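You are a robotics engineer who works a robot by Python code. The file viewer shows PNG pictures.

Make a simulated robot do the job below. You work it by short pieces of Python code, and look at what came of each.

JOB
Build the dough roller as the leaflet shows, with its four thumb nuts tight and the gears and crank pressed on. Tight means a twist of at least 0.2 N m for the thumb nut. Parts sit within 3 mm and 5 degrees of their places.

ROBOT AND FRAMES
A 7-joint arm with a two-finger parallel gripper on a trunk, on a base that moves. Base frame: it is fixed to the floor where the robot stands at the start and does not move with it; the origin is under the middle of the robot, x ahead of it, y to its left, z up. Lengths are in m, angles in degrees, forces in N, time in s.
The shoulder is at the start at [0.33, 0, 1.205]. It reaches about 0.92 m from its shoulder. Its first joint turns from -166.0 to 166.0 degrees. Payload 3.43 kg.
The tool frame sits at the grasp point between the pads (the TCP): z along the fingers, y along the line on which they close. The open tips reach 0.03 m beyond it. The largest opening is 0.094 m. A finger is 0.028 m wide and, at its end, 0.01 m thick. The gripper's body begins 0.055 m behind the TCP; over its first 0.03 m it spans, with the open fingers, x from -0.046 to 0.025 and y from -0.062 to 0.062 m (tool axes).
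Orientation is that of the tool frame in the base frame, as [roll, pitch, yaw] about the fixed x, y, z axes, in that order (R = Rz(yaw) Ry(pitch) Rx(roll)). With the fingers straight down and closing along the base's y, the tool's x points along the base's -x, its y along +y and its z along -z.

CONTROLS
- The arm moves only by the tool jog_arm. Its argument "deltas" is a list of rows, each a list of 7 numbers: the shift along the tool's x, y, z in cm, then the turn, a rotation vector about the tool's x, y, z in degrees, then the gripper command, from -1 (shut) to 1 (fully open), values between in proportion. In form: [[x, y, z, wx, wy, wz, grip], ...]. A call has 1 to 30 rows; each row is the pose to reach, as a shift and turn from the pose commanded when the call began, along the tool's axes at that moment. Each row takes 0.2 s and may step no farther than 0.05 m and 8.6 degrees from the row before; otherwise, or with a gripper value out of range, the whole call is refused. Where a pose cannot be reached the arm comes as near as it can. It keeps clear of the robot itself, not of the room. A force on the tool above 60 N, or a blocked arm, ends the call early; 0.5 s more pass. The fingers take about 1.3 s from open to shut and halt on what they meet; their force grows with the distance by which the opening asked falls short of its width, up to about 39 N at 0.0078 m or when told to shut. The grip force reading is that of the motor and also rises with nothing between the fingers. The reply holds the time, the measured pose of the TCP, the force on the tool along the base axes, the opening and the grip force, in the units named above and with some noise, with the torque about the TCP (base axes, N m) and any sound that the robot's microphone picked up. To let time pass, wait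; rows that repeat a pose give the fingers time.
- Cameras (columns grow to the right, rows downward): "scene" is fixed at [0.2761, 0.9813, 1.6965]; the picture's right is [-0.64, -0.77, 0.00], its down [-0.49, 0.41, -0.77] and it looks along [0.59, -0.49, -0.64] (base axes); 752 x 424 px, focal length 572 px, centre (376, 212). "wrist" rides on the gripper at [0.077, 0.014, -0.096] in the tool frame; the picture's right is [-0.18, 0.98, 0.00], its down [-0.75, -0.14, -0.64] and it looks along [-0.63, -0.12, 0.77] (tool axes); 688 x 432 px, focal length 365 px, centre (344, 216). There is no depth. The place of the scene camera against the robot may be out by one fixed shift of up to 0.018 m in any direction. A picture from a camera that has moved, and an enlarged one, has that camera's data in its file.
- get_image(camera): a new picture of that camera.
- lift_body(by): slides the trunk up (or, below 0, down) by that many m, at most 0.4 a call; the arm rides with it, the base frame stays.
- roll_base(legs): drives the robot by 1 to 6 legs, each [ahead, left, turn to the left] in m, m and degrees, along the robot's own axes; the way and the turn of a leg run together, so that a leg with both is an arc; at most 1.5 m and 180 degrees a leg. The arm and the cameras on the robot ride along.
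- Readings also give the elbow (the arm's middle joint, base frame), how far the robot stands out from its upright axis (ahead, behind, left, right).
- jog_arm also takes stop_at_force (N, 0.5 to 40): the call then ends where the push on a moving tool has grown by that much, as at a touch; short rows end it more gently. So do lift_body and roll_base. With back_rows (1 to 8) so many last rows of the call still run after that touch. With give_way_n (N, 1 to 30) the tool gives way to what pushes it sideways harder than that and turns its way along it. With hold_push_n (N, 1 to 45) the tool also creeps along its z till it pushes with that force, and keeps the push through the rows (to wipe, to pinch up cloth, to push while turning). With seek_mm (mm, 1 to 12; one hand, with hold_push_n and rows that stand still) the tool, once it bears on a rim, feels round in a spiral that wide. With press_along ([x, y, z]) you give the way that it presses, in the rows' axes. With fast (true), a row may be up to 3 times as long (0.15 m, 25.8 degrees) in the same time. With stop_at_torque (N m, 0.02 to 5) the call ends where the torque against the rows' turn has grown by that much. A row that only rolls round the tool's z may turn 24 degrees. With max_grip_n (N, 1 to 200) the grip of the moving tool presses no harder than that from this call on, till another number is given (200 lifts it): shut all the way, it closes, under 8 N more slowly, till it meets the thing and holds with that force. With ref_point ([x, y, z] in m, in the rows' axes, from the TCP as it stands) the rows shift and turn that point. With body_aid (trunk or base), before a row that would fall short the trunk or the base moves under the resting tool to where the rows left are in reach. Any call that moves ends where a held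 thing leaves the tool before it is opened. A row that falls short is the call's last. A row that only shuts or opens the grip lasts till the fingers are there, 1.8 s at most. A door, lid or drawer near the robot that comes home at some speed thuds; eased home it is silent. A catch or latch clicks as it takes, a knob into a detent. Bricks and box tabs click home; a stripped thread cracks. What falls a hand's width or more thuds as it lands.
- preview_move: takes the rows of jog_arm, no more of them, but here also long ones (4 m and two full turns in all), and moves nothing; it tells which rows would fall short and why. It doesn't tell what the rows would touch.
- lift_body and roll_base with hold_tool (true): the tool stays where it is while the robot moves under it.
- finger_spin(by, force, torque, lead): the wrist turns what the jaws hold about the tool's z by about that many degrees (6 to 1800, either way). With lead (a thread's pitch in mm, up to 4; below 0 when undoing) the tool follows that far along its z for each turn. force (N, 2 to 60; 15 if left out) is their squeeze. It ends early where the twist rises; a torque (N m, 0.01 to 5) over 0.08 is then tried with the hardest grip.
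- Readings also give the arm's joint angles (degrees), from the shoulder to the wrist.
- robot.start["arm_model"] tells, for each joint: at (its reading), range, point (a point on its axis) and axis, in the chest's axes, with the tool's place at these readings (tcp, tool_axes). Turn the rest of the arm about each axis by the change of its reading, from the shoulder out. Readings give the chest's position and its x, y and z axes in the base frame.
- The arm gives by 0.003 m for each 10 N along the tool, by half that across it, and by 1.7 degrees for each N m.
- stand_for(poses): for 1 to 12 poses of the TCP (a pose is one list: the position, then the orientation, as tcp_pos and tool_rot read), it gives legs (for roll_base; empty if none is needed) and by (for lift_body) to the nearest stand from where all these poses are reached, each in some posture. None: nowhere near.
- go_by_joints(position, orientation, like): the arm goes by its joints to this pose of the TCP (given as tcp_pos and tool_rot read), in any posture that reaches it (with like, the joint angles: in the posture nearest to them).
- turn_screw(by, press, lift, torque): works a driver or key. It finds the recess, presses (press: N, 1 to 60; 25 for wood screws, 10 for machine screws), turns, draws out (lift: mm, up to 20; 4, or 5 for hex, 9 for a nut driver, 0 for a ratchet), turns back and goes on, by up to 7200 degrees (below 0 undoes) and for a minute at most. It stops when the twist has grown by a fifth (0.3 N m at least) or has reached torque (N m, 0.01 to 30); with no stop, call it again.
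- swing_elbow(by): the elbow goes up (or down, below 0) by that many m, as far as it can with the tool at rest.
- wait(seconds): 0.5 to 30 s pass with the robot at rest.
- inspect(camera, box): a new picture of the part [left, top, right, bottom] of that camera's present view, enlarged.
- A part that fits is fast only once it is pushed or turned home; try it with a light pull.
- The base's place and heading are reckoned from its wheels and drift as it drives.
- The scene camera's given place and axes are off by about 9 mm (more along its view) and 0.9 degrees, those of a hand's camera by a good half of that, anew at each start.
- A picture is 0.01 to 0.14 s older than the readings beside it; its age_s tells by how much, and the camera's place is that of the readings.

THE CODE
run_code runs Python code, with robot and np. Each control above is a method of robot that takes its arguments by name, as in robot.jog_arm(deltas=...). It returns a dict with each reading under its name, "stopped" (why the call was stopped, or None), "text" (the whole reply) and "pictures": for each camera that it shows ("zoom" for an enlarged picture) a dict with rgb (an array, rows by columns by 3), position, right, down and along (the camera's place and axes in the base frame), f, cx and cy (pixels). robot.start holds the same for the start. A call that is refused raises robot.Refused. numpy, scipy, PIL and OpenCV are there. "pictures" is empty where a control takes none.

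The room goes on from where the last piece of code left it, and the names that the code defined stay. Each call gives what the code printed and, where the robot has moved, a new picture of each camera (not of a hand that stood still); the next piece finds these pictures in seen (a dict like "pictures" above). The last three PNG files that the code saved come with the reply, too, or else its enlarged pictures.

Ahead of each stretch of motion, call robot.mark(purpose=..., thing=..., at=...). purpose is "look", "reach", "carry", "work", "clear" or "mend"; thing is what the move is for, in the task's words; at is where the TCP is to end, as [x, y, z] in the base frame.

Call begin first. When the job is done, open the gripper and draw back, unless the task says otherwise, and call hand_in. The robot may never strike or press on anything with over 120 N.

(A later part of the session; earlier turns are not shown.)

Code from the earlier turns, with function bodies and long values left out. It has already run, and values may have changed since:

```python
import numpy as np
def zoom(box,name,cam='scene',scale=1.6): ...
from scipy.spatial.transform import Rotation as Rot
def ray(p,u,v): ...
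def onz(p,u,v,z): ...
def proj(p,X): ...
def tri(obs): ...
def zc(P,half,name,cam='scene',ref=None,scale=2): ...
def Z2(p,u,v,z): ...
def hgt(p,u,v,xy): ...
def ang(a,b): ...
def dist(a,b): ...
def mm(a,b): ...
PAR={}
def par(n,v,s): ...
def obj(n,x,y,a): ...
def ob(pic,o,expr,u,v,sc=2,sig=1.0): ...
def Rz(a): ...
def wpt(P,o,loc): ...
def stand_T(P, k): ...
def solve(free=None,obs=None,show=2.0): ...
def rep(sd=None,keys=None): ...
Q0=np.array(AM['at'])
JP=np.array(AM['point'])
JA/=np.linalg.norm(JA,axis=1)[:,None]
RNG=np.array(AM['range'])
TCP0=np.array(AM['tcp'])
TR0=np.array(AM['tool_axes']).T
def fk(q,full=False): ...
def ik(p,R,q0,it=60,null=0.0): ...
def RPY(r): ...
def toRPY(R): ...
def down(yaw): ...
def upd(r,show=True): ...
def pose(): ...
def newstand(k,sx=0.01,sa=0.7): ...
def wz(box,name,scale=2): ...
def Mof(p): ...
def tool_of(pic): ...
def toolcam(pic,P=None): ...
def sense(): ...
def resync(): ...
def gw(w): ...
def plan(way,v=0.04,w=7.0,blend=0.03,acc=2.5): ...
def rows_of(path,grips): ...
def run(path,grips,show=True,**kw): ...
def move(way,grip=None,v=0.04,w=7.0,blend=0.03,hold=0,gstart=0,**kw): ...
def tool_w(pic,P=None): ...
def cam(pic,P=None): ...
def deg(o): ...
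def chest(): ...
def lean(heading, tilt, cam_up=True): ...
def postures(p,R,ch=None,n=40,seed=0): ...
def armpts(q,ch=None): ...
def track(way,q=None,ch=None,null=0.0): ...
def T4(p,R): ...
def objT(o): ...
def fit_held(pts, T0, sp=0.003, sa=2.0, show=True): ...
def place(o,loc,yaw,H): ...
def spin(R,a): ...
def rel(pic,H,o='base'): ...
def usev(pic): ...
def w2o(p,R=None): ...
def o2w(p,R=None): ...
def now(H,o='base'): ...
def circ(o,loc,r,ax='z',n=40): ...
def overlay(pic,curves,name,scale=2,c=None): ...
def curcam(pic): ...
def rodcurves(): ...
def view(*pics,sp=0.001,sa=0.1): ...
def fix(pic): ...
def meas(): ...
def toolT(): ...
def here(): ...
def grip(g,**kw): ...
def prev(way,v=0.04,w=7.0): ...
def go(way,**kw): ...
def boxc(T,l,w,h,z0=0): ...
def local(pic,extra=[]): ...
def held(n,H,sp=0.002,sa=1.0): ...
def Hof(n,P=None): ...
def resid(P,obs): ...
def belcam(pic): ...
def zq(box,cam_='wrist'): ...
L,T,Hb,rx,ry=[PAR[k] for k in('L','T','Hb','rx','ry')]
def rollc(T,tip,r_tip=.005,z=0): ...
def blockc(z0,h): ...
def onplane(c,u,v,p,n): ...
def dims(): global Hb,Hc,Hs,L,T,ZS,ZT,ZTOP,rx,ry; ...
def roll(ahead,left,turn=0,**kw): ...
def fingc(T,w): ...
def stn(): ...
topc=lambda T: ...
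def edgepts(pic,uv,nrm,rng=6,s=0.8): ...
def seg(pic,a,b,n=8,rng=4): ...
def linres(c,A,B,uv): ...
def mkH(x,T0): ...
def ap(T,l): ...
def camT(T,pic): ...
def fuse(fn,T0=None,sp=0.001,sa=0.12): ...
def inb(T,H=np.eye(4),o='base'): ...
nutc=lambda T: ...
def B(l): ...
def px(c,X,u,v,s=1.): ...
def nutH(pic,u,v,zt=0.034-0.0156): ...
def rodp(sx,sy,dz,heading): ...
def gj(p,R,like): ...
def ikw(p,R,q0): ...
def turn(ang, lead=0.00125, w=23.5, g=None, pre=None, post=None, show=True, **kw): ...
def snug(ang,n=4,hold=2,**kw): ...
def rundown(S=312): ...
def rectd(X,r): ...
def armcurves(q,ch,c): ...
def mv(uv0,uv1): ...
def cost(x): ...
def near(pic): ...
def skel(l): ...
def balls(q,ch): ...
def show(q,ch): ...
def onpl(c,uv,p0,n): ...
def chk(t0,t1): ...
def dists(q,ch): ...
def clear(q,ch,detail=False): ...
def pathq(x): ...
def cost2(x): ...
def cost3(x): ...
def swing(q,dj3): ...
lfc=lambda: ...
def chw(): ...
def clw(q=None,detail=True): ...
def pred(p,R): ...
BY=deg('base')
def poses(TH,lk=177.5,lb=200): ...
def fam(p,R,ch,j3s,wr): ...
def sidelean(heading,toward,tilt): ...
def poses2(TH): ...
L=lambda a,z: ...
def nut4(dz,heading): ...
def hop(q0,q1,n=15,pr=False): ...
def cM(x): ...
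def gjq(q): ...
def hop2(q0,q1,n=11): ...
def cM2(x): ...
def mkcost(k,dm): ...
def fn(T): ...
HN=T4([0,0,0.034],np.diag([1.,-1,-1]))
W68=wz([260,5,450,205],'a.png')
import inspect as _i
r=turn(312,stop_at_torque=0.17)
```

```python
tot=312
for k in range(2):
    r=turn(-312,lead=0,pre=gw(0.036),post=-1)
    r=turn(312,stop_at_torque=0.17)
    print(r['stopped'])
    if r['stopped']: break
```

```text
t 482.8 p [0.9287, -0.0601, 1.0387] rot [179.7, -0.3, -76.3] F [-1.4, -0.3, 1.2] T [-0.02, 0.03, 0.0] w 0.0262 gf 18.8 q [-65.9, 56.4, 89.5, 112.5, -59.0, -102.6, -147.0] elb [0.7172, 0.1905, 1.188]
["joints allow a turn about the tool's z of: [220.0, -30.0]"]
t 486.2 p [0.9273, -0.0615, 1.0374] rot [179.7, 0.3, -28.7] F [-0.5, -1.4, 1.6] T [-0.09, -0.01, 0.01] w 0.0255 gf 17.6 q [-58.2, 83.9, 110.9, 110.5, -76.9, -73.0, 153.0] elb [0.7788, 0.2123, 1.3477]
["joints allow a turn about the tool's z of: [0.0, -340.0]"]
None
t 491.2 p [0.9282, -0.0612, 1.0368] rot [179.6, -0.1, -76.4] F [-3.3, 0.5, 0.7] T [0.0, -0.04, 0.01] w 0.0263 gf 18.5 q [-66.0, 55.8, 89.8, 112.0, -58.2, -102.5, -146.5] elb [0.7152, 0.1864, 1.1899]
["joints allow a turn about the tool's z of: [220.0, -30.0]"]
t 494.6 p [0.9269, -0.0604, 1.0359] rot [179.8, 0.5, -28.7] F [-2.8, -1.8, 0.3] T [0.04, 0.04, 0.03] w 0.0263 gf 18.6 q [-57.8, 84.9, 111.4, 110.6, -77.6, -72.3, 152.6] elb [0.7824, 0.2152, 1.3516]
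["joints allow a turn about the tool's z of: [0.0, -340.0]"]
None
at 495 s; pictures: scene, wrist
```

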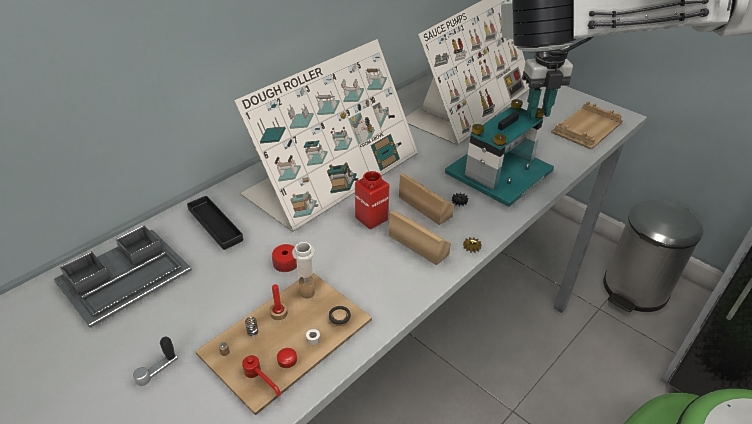

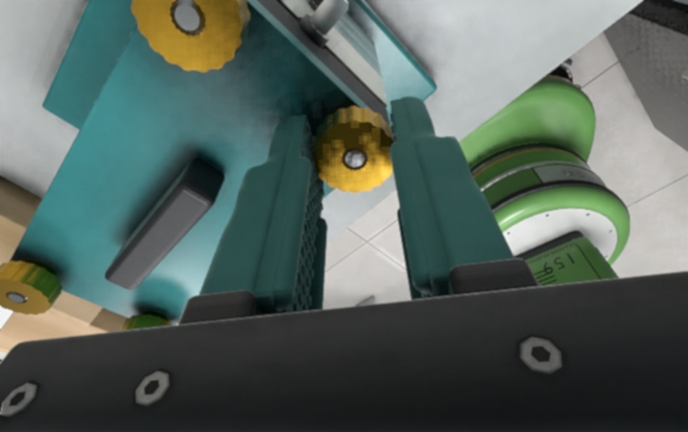

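```python
r=turn(-312,lead=0,pre=gw(0.036),post=-1,max_grip_n=32)
r=turn(312,w=14,stop_at_torque=0.35)
print(r['text'])
```

```text
t 499.7 p [0.9272, -0.0606, 1.0359] rot [179.5, 0.0, -76.6] F [-1.9, -0.4, 0.2] T [-0.04, 0.04, 0.0] w 0.0256 gf 30.4 q [-66.0, 56.0, 90.3, 112.0, -58.2, -102.1, -146.5] elb [0.7129, 0.1875, 1.1937]
["joints allow a turn about the tool's z of: [220.0, -30.0]"]
STOPPED: stopped in row 21: the torque grew by the amount asked; the commanded pose is now the measured one
t 505.8 p [0.9291, -0.0607, 1.0344] rot [-179.9, 0.6, 15.3] F [0.1, -0.9, 0.9] T [-0.05, -0.01, -0.17] w 0.0253 gf 30.1 q [-58.4, 82.9, 110.4, 110.1, -76.3, -73.9, 109.4] elb [0.7756, 0.2129, 1.3399]
["joints allow a turn about the tool's z of: [20.0, -300.0]", 'stopped in row 21: the torque grew by the amount asked; the commanded pose is now the measured one']
time: 505.8
tcp_pos: [0.9291, -0.0607, 1.0344]
tool_rot: [-179.9, 0.6, 15.3]
contact_force: [0.1, -0.9, 0.9]
torque: [-0.05, -0.01, -0.17]
gripper_width: 0.0253
grasp_force: 30.1
joint angles: [-58.4, 82.9, 110.4, 110.1, -76.3, -73.9, 109.4]
elbow: [0.7756, 0.2129, 1.3399]
joints allow a turn about the tool's z of: [20.0, -300.0]
trunk travel left (down, up): [-0.595, 0.015]
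robot x, y, heading: [0.2238, -0.0741, -0.1]
stands out: [0.814, 0.45, 0.368, 0.345]
chest position: [0.5538, -0.0783, 1.4]
chest axes: [[1.0, -0.0064, -0.0002], [0.0064, 1.0, -0.0001], [0.0002, 0.0001, 1.0]]
stopped in row 21: the torque grew by the amount asked; the commanded pose is now the measured one
at 506 s; pictures: scene, wrist
```

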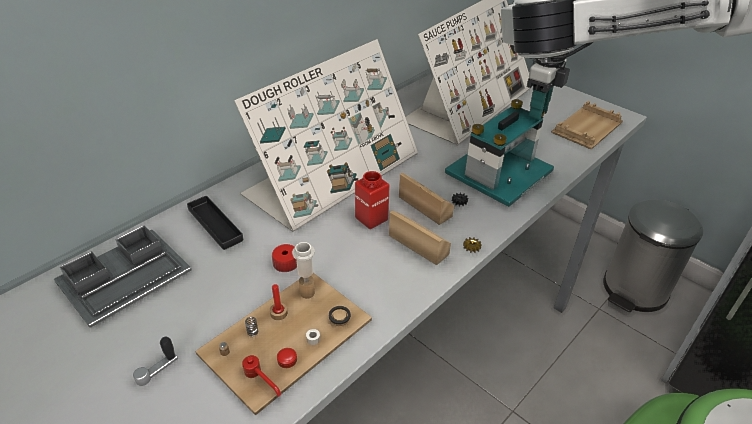

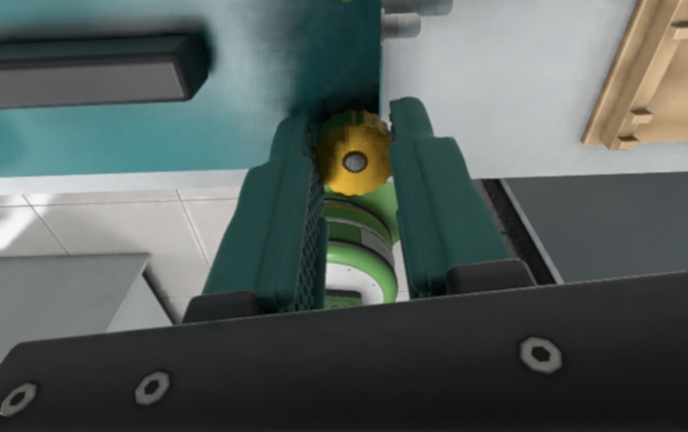

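```python
r=snug(12,n=4,hold=1)
print(r['text'][:400])
```

```text
t 507.0 p [0.9289, -0.0609, 1.0343] rot [-179.9, 0.6, 4.3] F [-0.7, 0.6, 2.0] T [0.01, 0.0, 0.32] w 0.0255 gf 30.7 q [-58.0, 83.7, 111.0, 110.2, -76.8, -73.1, 120.1] elb [0.7808, 0.2146, 1.3447]
["joints allow a turn about the tool's z of: [10.0, -310.0]"]
time: 507.0
tcp_pos: [0.9289, -0.0609, 1.0343]
tool_rot: [-179.9, 0.6, 4.3]
contact_force: [-0.7, 0.6, 2.0]
torque: [0.01, 0.0, 0.32]
gripper_width: 0.0255
grasp_force: 30.7
joint angles: [-58.0, 83.7, 111.0, 110.2, -76.8, -73.1, 120.1]
elbow: [0.7808, 0.2146, 1.3447]
joints allow a turn about the tool's z of: [10.0, -310.0]
trunk travel left (down, up): [-0.595, 0.015]
robot x, y, heading: [0.223
at 507 s; pictures: scene, wrist
```

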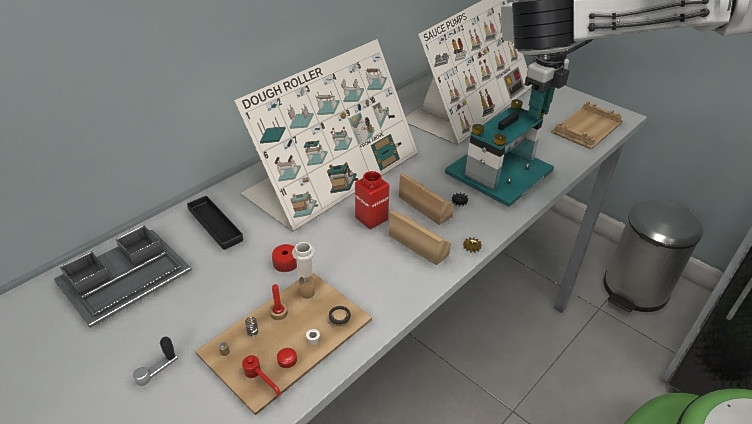

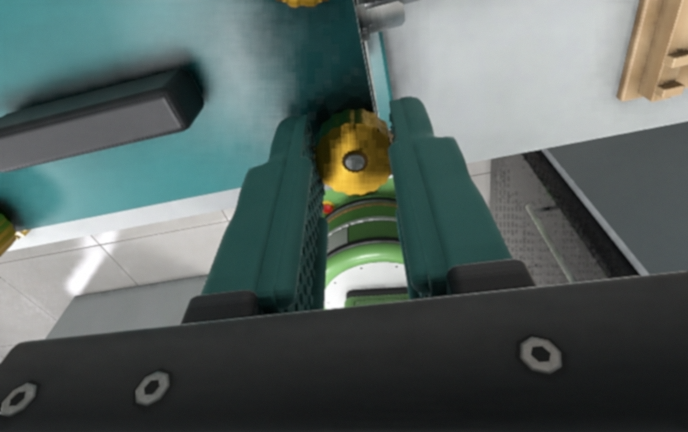

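```python
zoom([340,90,420,180],'lf_a.png','scene',2)
zoom([280,150,370,230],'lf_b.png','scene',2)
zoom([380,160,500,270],'parts.png','scene',2)
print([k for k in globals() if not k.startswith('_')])
```

```text
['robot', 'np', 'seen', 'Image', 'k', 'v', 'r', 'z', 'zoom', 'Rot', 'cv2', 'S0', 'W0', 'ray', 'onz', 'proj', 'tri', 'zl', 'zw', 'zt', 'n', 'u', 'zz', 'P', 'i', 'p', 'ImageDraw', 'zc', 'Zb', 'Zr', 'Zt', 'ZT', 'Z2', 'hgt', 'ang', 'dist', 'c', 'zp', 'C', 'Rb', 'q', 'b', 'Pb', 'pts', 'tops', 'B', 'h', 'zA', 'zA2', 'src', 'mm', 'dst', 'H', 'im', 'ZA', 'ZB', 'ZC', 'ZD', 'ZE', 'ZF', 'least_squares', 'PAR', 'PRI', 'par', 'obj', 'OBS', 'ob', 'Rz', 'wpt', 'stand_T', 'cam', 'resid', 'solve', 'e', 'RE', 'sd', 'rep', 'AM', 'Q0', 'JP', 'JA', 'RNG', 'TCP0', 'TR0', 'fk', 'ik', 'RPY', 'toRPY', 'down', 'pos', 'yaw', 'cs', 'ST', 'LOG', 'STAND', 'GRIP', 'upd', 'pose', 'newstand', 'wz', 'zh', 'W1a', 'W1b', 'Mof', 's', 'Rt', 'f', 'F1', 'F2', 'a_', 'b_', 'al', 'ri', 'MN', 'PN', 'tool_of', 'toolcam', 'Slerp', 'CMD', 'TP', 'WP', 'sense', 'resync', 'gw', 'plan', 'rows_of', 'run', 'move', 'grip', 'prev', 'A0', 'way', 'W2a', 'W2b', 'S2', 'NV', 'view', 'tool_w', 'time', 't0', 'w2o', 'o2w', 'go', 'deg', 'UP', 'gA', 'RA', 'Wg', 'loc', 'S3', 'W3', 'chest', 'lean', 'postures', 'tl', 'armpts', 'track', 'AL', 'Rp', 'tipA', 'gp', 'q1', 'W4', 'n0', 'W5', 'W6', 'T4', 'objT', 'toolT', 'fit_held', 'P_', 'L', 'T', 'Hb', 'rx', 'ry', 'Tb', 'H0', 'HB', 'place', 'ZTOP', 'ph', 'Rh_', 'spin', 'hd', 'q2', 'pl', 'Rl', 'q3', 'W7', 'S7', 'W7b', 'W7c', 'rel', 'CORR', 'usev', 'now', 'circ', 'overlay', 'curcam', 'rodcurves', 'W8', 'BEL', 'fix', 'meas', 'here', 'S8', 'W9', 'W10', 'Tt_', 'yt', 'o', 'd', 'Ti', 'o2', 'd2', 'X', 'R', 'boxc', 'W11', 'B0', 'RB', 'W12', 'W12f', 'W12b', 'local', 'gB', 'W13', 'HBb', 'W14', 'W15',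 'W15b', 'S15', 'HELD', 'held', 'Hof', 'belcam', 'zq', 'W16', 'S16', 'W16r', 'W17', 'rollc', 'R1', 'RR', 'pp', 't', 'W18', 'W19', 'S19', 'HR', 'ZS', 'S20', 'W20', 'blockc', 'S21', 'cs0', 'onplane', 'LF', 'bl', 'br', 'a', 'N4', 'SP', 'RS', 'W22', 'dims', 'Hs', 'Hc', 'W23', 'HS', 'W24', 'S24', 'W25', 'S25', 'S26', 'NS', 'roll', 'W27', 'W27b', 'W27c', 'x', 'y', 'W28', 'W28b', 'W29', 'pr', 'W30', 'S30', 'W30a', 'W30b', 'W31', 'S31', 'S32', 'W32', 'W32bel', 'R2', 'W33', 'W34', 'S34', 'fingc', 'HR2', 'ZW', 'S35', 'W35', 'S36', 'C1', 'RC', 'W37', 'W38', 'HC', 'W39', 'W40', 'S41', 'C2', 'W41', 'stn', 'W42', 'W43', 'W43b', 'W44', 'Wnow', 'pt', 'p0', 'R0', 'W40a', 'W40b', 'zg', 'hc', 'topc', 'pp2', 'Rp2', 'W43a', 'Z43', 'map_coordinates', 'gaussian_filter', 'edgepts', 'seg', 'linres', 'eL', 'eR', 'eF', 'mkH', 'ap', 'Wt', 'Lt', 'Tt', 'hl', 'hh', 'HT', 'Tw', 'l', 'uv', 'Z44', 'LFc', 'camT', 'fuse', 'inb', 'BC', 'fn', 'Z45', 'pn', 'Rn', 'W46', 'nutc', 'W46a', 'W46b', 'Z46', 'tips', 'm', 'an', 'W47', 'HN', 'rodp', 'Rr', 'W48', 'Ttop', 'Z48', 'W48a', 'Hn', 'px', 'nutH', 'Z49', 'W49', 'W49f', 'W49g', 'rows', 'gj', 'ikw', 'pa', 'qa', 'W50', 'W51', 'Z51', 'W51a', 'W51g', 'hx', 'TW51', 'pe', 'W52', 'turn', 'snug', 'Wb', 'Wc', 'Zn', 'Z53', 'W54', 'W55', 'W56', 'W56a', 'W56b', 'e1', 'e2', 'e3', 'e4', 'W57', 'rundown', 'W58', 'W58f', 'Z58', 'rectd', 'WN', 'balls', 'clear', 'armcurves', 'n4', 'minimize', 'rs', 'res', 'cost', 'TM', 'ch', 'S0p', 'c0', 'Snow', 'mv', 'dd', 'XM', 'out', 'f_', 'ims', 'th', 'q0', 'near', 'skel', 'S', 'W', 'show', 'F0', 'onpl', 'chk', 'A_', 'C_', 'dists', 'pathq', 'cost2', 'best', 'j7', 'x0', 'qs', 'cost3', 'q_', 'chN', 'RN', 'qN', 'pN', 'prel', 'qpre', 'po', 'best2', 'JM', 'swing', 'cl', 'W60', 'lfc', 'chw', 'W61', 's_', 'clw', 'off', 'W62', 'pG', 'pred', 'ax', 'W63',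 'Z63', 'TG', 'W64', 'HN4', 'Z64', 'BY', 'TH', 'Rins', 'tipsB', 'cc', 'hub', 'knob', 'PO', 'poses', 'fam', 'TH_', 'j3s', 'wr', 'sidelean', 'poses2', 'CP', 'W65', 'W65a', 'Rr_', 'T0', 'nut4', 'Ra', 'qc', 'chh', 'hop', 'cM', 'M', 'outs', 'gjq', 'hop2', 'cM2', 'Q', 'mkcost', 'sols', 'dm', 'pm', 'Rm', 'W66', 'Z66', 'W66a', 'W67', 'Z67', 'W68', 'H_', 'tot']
at 507 s; pictures: lf_a.png, lf_b.png, parts.png
```

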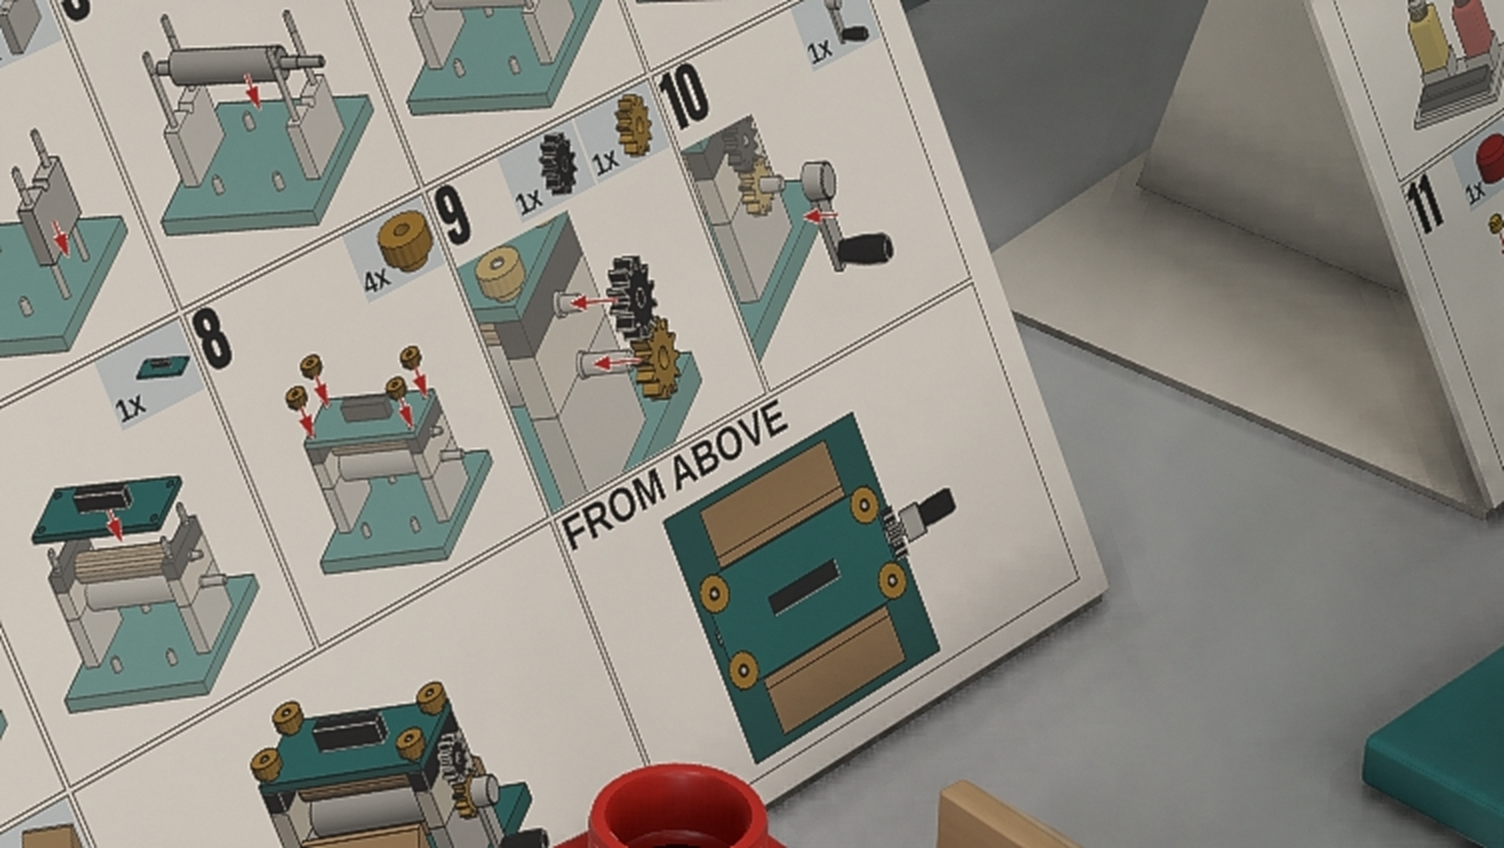

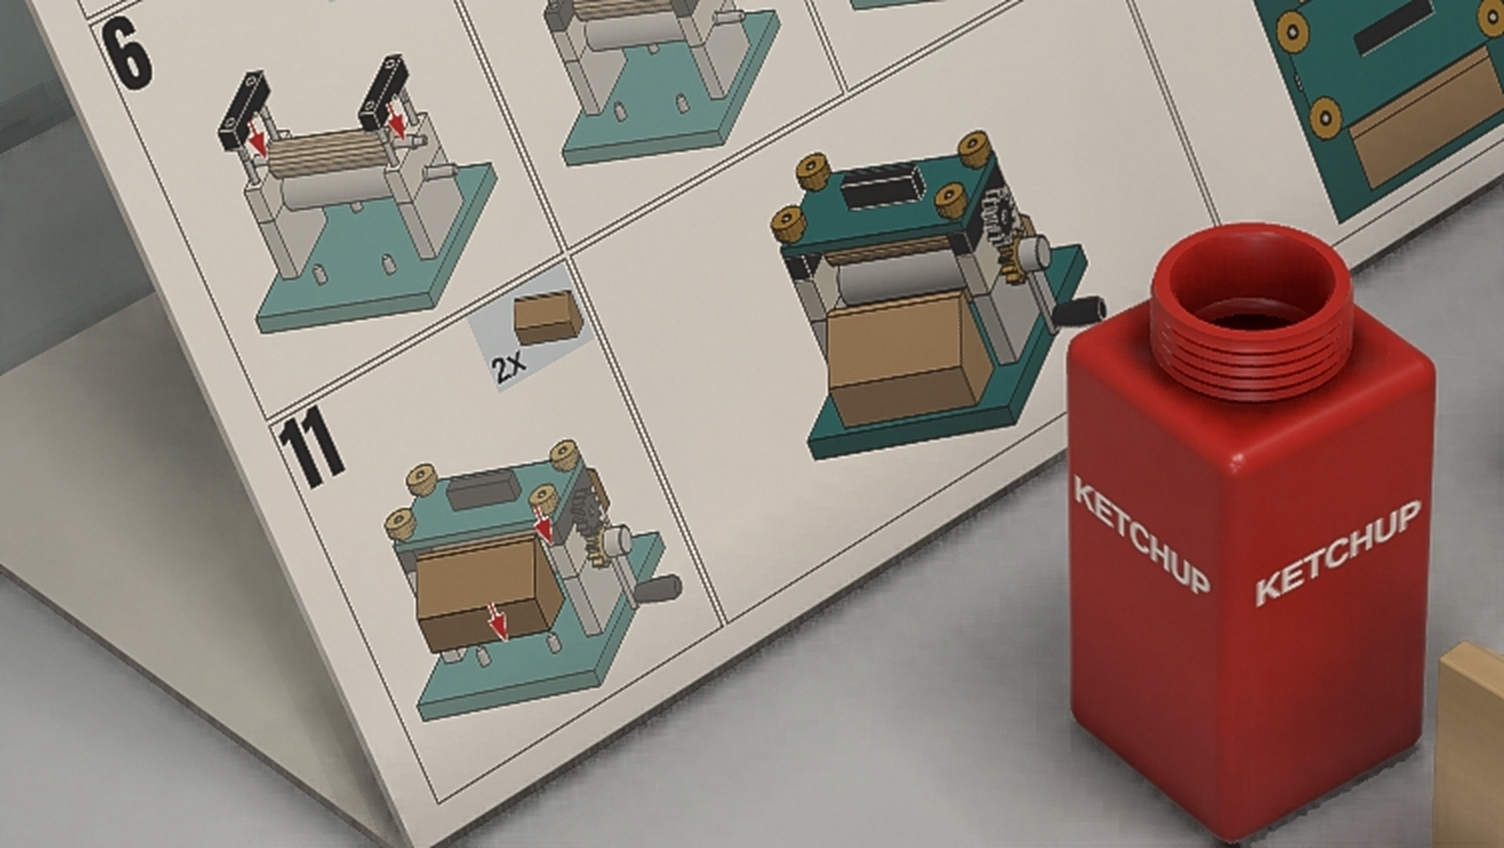

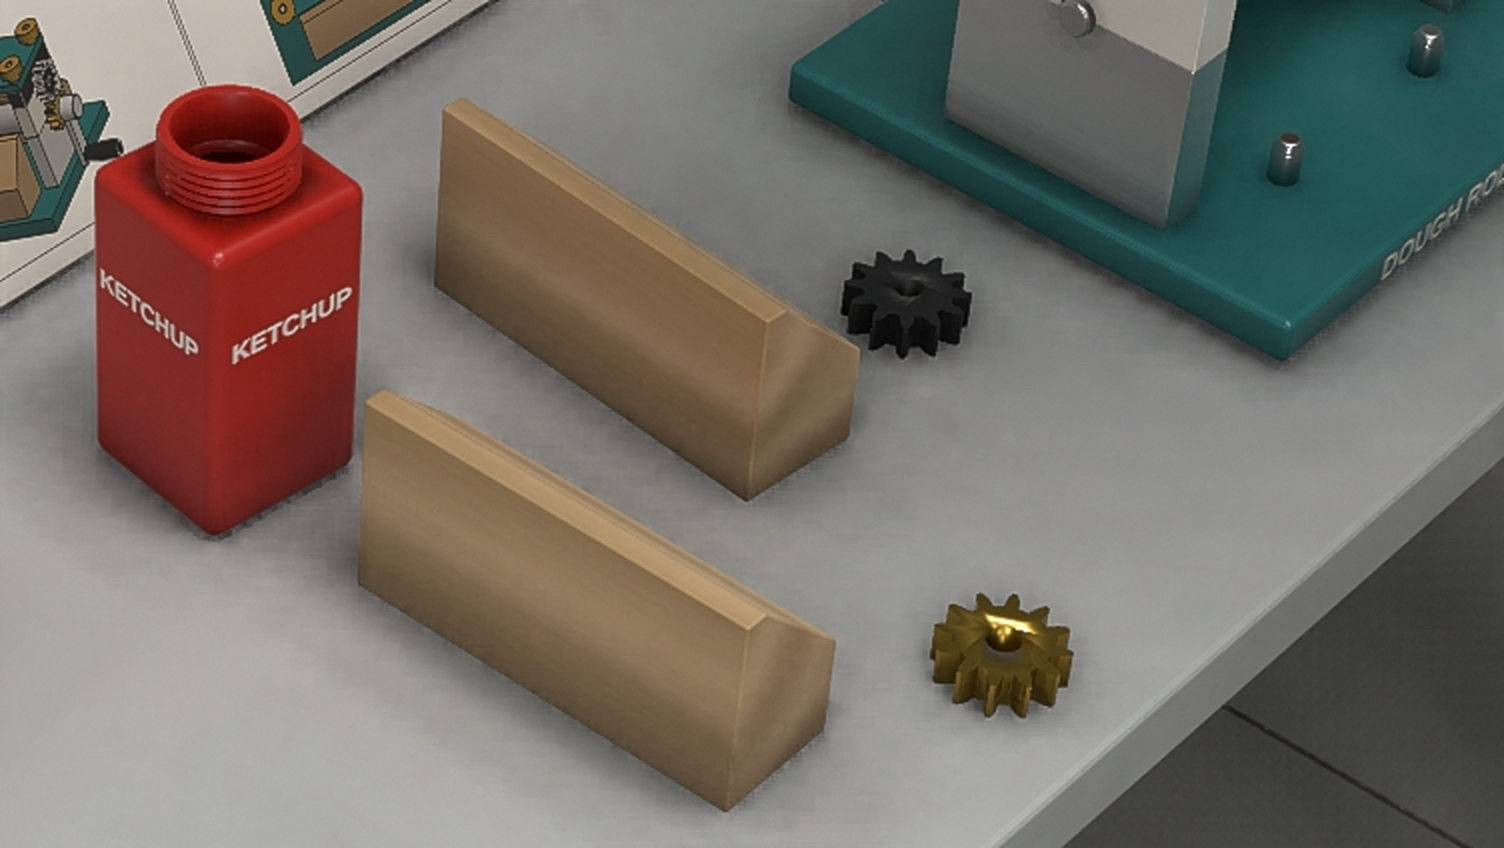

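```python
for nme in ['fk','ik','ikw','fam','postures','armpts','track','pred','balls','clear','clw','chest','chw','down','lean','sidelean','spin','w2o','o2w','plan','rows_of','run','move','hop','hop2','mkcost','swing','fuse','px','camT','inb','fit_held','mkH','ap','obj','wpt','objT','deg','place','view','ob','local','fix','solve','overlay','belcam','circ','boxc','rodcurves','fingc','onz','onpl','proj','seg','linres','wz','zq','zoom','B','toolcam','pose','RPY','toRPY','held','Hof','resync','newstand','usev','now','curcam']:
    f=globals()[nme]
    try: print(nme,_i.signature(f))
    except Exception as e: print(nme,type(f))
print(RNG); print(Q0); print(np.round(JP,3)); print(np.round(JA,3)); print(TCP0,TR0)
print({k:(np.round(v,4) if not isinstance(v,dict) else '...') for k,v in PAR.items() if not k.startswith('v') and not k.startswith('W')} if isinstance(PAR,dict) else type(PAR))
```

```text
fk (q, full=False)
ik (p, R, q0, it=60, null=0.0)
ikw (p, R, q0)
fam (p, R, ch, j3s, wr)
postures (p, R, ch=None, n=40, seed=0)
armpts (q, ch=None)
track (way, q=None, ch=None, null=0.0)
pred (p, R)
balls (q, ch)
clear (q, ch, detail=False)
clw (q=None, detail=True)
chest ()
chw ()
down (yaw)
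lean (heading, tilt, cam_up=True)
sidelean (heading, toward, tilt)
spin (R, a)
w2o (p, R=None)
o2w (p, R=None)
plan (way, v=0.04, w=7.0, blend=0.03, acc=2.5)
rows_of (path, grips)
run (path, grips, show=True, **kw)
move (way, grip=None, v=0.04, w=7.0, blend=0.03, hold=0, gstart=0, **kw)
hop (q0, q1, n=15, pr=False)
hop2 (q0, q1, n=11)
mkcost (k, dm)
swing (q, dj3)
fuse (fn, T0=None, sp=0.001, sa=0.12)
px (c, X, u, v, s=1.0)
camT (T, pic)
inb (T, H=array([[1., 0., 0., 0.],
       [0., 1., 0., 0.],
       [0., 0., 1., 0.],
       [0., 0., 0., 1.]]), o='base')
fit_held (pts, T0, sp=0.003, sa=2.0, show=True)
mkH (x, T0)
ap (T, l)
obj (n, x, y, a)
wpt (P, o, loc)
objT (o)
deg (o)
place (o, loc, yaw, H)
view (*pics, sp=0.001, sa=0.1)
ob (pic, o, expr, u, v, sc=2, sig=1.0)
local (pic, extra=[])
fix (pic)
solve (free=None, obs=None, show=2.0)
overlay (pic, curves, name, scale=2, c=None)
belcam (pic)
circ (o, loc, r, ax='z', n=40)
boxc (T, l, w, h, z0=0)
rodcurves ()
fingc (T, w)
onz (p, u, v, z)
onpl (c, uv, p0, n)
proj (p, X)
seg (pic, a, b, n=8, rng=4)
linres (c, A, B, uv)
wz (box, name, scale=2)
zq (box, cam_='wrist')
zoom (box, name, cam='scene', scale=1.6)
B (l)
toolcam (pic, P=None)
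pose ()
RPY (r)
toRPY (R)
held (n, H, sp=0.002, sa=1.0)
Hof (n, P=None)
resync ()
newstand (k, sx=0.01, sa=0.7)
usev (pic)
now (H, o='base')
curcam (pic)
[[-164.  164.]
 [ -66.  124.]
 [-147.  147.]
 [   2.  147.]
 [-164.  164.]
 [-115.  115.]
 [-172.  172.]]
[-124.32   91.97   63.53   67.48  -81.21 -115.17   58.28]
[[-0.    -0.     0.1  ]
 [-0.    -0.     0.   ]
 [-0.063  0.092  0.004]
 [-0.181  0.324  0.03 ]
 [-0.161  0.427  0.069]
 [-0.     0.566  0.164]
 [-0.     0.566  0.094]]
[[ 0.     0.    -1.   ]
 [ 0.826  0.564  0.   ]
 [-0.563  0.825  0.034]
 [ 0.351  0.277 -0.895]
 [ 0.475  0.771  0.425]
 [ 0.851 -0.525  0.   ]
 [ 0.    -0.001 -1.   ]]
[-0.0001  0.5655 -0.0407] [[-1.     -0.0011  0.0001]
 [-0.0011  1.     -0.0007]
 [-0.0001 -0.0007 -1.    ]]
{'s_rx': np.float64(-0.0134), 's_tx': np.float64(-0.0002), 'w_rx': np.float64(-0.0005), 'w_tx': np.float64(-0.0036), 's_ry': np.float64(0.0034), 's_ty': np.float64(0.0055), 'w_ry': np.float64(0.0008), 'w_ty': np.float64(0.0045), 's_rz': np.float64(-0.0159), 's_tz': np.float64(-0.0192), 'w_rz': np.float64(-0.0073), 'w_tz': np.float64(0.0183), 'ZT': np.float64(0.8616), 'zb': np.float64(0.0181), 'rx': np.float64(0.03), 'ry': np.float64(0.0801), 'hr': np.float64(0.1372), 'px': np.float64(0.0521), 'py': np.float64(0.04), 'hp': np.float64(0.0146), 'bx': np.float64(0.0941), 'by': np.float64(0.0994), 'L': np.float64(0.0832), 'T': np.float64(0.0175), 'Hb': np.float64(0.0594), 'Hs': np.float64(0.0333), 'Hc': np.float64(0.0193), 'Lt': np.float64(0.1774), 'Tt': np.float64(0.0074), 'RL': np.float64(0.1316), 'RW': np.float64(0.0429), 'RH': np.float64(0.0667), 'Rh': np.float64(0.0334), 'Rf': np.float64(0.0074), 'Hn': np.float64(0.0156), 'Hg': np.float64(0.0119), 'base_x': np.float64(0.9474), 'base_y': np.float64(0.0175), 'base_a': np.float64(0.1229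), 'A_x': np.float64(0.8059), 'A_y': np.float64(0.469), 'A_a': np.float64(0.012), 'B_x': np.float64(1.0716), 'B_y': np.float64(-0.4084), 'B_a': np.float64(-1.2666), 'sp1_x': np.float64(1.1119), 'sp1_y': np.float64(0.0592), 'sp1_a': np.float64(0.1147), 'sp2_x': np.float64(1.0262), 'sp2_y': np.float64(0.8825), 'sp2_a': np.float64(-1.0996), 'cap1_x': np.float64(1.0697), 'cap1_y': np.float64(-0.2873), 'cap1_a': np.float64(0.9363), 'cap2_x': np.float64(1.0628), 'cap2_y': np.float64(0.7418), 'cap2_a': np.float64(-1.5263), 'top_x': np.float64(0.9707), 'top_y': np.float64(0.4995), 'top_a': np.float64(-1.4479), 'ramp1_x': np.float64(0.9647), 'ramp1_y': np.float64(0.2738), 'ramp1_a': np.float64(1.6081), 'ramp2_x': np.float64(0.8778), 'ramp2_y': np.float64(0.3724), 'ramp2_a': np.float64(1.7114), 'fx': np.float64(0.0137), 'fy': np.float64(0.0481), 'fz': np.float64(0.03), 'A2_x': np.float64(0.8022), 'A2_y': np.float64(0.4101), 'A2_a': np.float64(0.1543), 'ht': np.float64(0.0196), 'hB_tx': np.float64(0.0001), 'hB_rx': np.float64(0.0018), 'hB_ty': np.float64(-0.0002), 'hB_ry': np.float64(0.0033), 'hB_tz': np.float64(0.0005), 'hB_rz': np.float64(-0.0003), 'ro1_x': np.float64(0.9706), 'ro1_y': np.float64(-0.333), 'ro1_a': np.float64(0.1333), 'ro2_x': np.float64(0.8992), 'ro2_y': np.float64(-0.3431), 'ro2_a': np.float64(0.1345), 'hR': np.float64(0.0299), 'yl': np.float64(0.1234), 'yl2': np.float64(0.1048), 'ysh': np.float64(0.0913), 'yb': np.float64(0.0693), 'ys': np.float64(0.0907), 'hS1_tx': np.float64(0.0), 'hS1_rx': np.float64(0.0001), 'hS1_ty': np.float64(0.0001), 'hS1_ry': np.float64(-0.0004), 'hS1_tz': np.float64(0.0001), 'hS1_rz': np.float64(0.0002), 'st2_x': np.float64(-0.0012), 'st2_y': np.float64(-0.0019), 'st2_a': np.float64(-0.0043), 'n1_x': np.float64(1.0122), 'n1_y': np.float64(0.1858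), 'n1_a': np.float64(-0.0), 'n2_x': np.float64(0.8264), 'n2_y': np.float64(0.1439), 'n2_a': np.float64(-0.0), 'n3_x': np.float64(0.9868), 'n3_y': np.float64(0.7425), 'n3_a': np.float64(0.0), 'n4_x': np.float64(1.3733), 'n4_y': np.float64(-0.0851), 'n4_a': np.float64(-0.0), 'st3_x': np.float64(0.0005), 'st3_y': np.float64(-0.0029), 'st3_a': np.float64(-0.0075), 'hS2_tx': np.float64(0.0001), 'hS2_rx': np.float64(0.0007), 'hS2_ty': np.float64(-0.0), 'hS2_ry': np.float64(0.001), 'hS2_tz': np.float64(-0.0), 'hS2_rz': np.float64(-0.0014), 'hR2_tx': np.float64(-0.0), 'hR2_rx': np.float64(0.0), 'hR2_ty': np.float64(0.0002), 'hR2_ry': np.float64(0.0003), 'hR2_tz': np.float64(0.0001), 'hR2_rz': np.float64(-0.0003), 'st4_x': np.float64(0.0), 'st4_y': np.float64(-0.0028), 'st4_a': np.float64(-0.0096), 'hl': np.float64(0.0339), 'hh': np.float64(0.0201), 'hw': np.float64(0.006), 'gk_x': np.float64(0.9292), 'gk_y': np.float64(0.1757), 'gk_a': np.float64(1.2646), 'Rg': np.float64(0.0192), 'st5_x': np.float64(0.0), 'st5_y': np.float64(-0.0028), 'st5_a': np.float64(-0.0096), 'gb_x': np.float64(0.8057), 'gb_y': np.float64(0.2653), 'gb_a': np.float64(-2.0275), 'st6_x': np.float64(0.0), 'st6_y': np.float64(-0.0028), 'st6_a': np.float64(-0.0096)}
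at 507 s; pictures: none, as the robot has not moved
```

```python
qn=np.array(r['joint angles'])
print(fk(qn)); print(fk(qn,True))
print(here()); print(chw(), chest())
print(armpts(qn,chw()))
print(ikw(*here(),qn))
bb=balls(qn,chw()); print(type(bb), len(bb)); print(bb if len(bb)<4 else bb[:40])
print(hop(qn,np.array([10,60,-105,108,60,-99,136.]),pr=True))
import dis
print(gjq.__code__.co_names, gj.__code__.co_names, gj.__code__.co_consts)
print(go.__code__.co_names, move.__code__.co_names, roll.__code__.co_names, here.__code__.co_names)
```

```text
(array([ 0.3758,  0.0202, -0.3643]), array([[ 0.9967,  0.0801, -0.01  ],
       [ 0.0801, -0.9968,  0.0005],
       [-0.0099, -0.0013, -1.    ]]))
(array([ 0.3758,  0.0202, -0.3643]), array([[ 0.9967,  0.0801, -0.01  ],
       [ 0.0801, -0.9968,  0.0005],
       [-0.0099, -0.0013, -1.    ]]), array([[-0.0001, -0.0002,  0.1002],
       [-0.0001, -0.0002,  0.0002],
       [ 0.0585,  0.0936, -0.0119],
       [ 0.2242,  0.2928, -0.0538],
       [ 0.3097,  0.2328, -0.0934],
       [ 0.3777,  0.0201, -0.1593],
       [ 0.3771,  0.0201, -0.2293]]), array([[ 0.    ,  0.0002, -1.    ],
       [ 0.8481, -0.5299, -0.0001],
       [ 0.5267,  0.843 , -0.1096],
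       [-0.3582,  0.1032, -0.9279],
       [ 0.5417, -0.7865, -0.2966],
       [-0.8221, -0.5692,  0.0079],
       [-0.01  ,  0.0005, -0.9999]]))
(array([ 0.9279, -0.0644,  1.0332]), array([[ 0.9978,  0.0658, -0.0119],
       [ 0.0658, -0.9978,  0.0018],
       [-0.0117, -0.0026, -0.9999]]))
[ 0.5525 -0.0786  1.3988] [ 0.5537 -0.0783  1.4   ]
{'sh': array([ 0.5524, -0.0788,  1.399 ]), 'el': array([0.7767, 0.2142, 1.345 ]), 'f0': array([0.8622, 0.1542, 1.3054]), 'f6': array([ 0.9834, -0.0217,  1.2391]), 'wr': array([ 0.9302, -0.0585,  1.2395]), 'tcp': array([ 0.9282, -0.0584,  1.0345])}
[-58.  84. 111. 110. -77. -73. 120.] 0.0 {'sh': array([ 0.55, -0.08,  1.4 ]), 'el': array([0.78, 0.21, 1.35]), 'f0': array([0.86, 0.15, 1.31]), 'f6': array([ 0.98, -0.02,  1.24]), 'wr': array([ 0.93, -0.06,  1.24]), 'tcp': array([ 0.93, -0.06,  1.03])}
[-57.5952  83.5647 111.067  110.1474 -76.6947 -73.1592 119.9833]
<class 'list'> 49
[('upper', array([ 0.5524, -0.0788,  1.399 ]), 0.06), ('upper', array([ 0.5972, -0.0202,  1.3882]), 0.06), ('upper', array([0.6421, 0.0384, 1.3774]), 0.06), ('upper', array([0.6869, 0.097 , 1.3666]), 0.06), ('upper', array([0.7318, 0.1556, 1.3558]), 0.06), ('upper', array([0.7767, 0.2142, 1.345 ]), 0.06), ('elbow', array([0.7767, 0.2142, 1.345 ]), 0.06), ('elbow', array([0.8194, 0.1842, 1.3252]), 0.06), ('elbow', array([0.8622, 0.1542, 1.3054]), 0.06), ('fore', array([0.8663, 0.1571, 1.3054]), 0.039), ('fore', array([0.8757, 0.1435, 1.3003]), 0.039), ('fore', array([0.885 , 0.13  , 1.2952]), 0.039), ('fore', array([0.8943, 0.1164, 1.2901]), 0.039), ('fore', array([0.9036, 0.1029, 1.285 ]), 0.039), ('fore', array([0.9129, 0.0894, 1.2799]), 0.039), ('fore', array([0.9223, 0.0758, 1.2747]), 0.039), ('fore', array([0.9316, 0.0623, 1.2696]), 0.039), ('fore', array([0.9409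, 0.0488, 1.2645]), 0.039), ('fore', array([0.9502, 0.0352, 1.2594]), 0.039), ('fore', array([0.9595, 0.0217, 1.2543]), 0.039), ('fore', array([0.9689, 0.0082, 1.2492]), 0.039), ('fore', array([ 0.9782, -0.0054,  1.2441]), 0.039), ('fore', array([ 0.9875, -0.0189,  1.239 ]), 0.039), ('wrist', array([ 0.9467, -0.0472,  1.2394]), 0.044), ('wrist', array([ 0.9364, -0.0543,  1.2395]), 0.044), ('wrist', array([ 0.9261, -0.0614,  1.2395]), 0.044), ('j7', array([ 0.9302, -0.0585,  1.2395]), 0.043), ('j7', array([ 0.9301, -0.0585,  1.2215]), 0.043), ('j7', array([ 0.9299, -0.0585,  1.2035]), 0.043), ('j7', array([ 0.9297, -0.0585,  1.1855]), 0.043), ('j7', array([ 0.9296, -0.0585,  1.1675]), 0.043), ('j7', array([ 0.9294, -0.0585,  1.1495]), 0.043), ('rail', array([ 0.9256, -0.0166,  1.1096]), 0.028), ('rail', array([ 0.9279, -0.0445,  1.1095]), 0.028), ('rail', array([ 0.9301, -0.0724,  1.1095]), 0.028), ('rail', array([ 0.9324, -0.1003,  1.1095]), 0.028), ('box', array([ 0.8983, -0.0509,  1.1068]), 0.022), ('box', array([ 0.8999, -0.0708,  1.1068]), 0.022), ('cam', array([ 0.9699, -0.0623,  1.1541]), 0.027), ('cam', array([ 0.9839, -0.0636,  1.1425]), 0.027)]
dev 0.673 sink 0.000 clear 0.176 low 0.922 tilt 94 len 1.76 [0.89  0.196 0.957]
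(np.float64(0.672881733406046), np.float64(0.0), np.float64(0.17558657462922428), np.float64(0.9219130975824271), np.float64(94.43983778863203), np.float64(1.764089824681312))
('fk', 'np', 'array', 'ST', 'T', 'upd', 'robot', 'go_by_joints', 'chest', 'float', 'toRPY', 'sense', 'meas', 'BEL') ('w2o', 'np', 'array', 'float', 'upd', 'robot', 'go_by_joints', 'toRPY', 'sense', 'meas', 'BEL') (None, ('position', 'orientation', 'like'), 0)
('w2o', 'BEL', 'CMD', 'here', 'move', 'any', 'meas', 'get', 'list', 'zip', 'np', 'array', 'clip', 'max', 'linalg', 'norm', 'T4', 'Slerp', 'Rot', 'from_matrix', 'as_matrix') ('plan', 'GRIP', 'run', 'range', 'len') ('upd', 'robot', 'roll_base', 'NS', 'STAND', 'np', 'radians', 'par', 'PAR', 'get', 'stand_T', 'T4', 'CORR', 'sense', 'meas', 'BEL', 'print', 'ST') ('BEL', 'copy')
at 507 s; pictures: none, as the robot has not moved
```

```python
ZT=PAR['ZT']
def TB(): return objT('base')
print(np.round(TB(),3))
def boxd(P,T,lo,hi):
    L=(np.asarray(P)-T[:3,3])@T[:3,:3]
    d=np.maximum(np.maximum(np.array(lo)-L,L-np.array(hi)),0)
    return np.linalg.norm(d,axis=-1)
def Txy(x,y,a=0):
    T=np.eye(4); T[:3,:3]=Rot.from_euler('z',a,degrees=True).as_matrix(); T[:3,3]=[x,y,ZT]; return T
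OBST={'asm':(TB(),[-.045,-.095,0],[.045,.095,.158]),'plate':(TB(),[-.094,-.1,0],[.094,.1,.033]),
 'ramp1':(objT('ramp1'),[-.043,-.066,0],[0,.066,.067]),'ramp2':(objT('ramp2'),[-.043,-.066,0],[0,.066,.067]),
 'ketchup':(Txy(1.035,.365),[-.03,-.03,0],[.03,.03,.13]),'pump':(Txy(.92,.60),[-.025,-.025,0],[.025,.025,.125]),
 'board':(Txy(.92,.72,7),[-.11,-.16,0],[.11,.16,.07]),
 'cradle':(Txy(.935,-.34,7),[-.065,-.09,0],[.065,.09,.04]),
 'table':(Txy(.80,0,7),[0,-.56,-.04],[.64,1.6,0])}
def clr(q,ch=None,skip=(),detail=False,parts=None):
    ch=chw() if ch is None else ch
    bb=balls(q,ch)
    if parts: bb=[b for b in bb if b[0] in parts]
    P=np.array([b[1] for b in bb]); rr=np.array([b[2] for b in bb])
    out={}
    for k,(T,lo,hi) in OBST.items():
        if k in skip: continue
        d=boxd(P,T,lo,hi)-rr; i=d.argmin(); out[k]=(round(float(d[i]),3),bb[i][0])
    if detail: return dict(sorted(out.items(),key=lambda kv:kv[1][0])[:4])
    return min(v[0] for v in out.values())
print([ (b[0],b[2]) for b in balls(qn,chw())[38:]])
print(clr(qn,detail=True), clear(qn,chw(),True))
Rk=lean(147.5,12,False); print(np.round(Rk,3))
Ri=lean(BY-90,78,True); print(np.round(Ri,3))
gk=wpt(PAR,'gk',[0,0,0]); print(gk)
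pk=gk+np.array([0,0,.004])-Rk[:,2]*.03
for j3 in [-60,-80,-95,-105,-115,-125,-135]:
    pass
print(fam(pk,Rk,chw(),[-60,-80,-95,-105,-115,-125,-135],-1))
```

```text
[[ 0.992 -0.123  0.     0.947]
 [ 0.123  0.992  0.     0.018]
 [ 0.     0.     1.     0.862]
 [ 0.     0.     0.     1.   ]]
[('cam', 0.027), ('cam', 0.027), ('cam', 0.027), ('fing', 0.016), ('fing', 0.016), ('fing', 0.016), ('fing', 0.016), ('fing', 0.016), ('fing', 0.016), ('fing', 0.016), ('fing', 0.016)]
{'asm': (-0.015, 'fing'), 'plate': (0.11, 'fing'), 'table': (0.143, 'fing'), 'cradle': (0.186, 'fing')} {'sauce': ('cam', np.float64(0.207)), 'dough': ('fing', np.float64(0.287)), 'prop': ('cam', np.float64(0.221)), 'wall': ('fore', np.float64(0.401))}
[[-0.825  0.537  0.175]
 [ 0.526  0.843 -0.112]
 [-0.208  0.    -0.978]]
[[-0.025  0.992 -0.12 ]
 [ 0.206  0.123  0.971]
 [ 0.978 -0.    -0.208]]
[0.9292 0.1757 0.8616]
    [   1.   15.  -60.   95.    1. -103.   91.] m 12.0 el [ 0.67 -0.05  1.05] f6 [0.83 0.24 1.08] wr [0.89 0.2  1.1 ]
    [  14.   22.  -80.   97.   10. -103.  100.] m 12.0 el [ 0.7  -0.08  1.06] f6 [0.83 0.23 1.08] wr [0.89 0.2  1.1 ]
    [  19.   32.  -95.  100.   21. -100.  111.] m 15.0 el [ 0.75 -0.11  1.08] f6 [0.83 0.21 1.08] wr [0.89 0.2  1.1 ]
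    [  19.   43. -105.  101.   31.  -95.  122.] m 20.0 el [ 0.8  -0.13  1.12] f6 [0.82 0.2  1.08] wr [0.89 0.2  1.1 ]
    [  16.   56. -115.  103.   42.  -86.  133.] m 29.0 el [ 0.85 -0.13  1.18] f6 [0.83 0.19 1.09] wr [0.89 0.2  1.1 ]
    [  10.   69. -125.  105.   50.  -74.  144.] m 22.0 el [ 0.89 -0.11  1.25] f6 [0.83 0.18 1.09] wr [0.89 0.2  1.1 ]
    [   2.   80. -135.  105.   56.  -62.  153.] m 12.0 el [ 0.91 -0.07  1.31] f6 [0.83 0.17 1.09] wr [0.89 0.2  1.1 ]
None
at 507 s; pictures: none, as the robot has not moved
```

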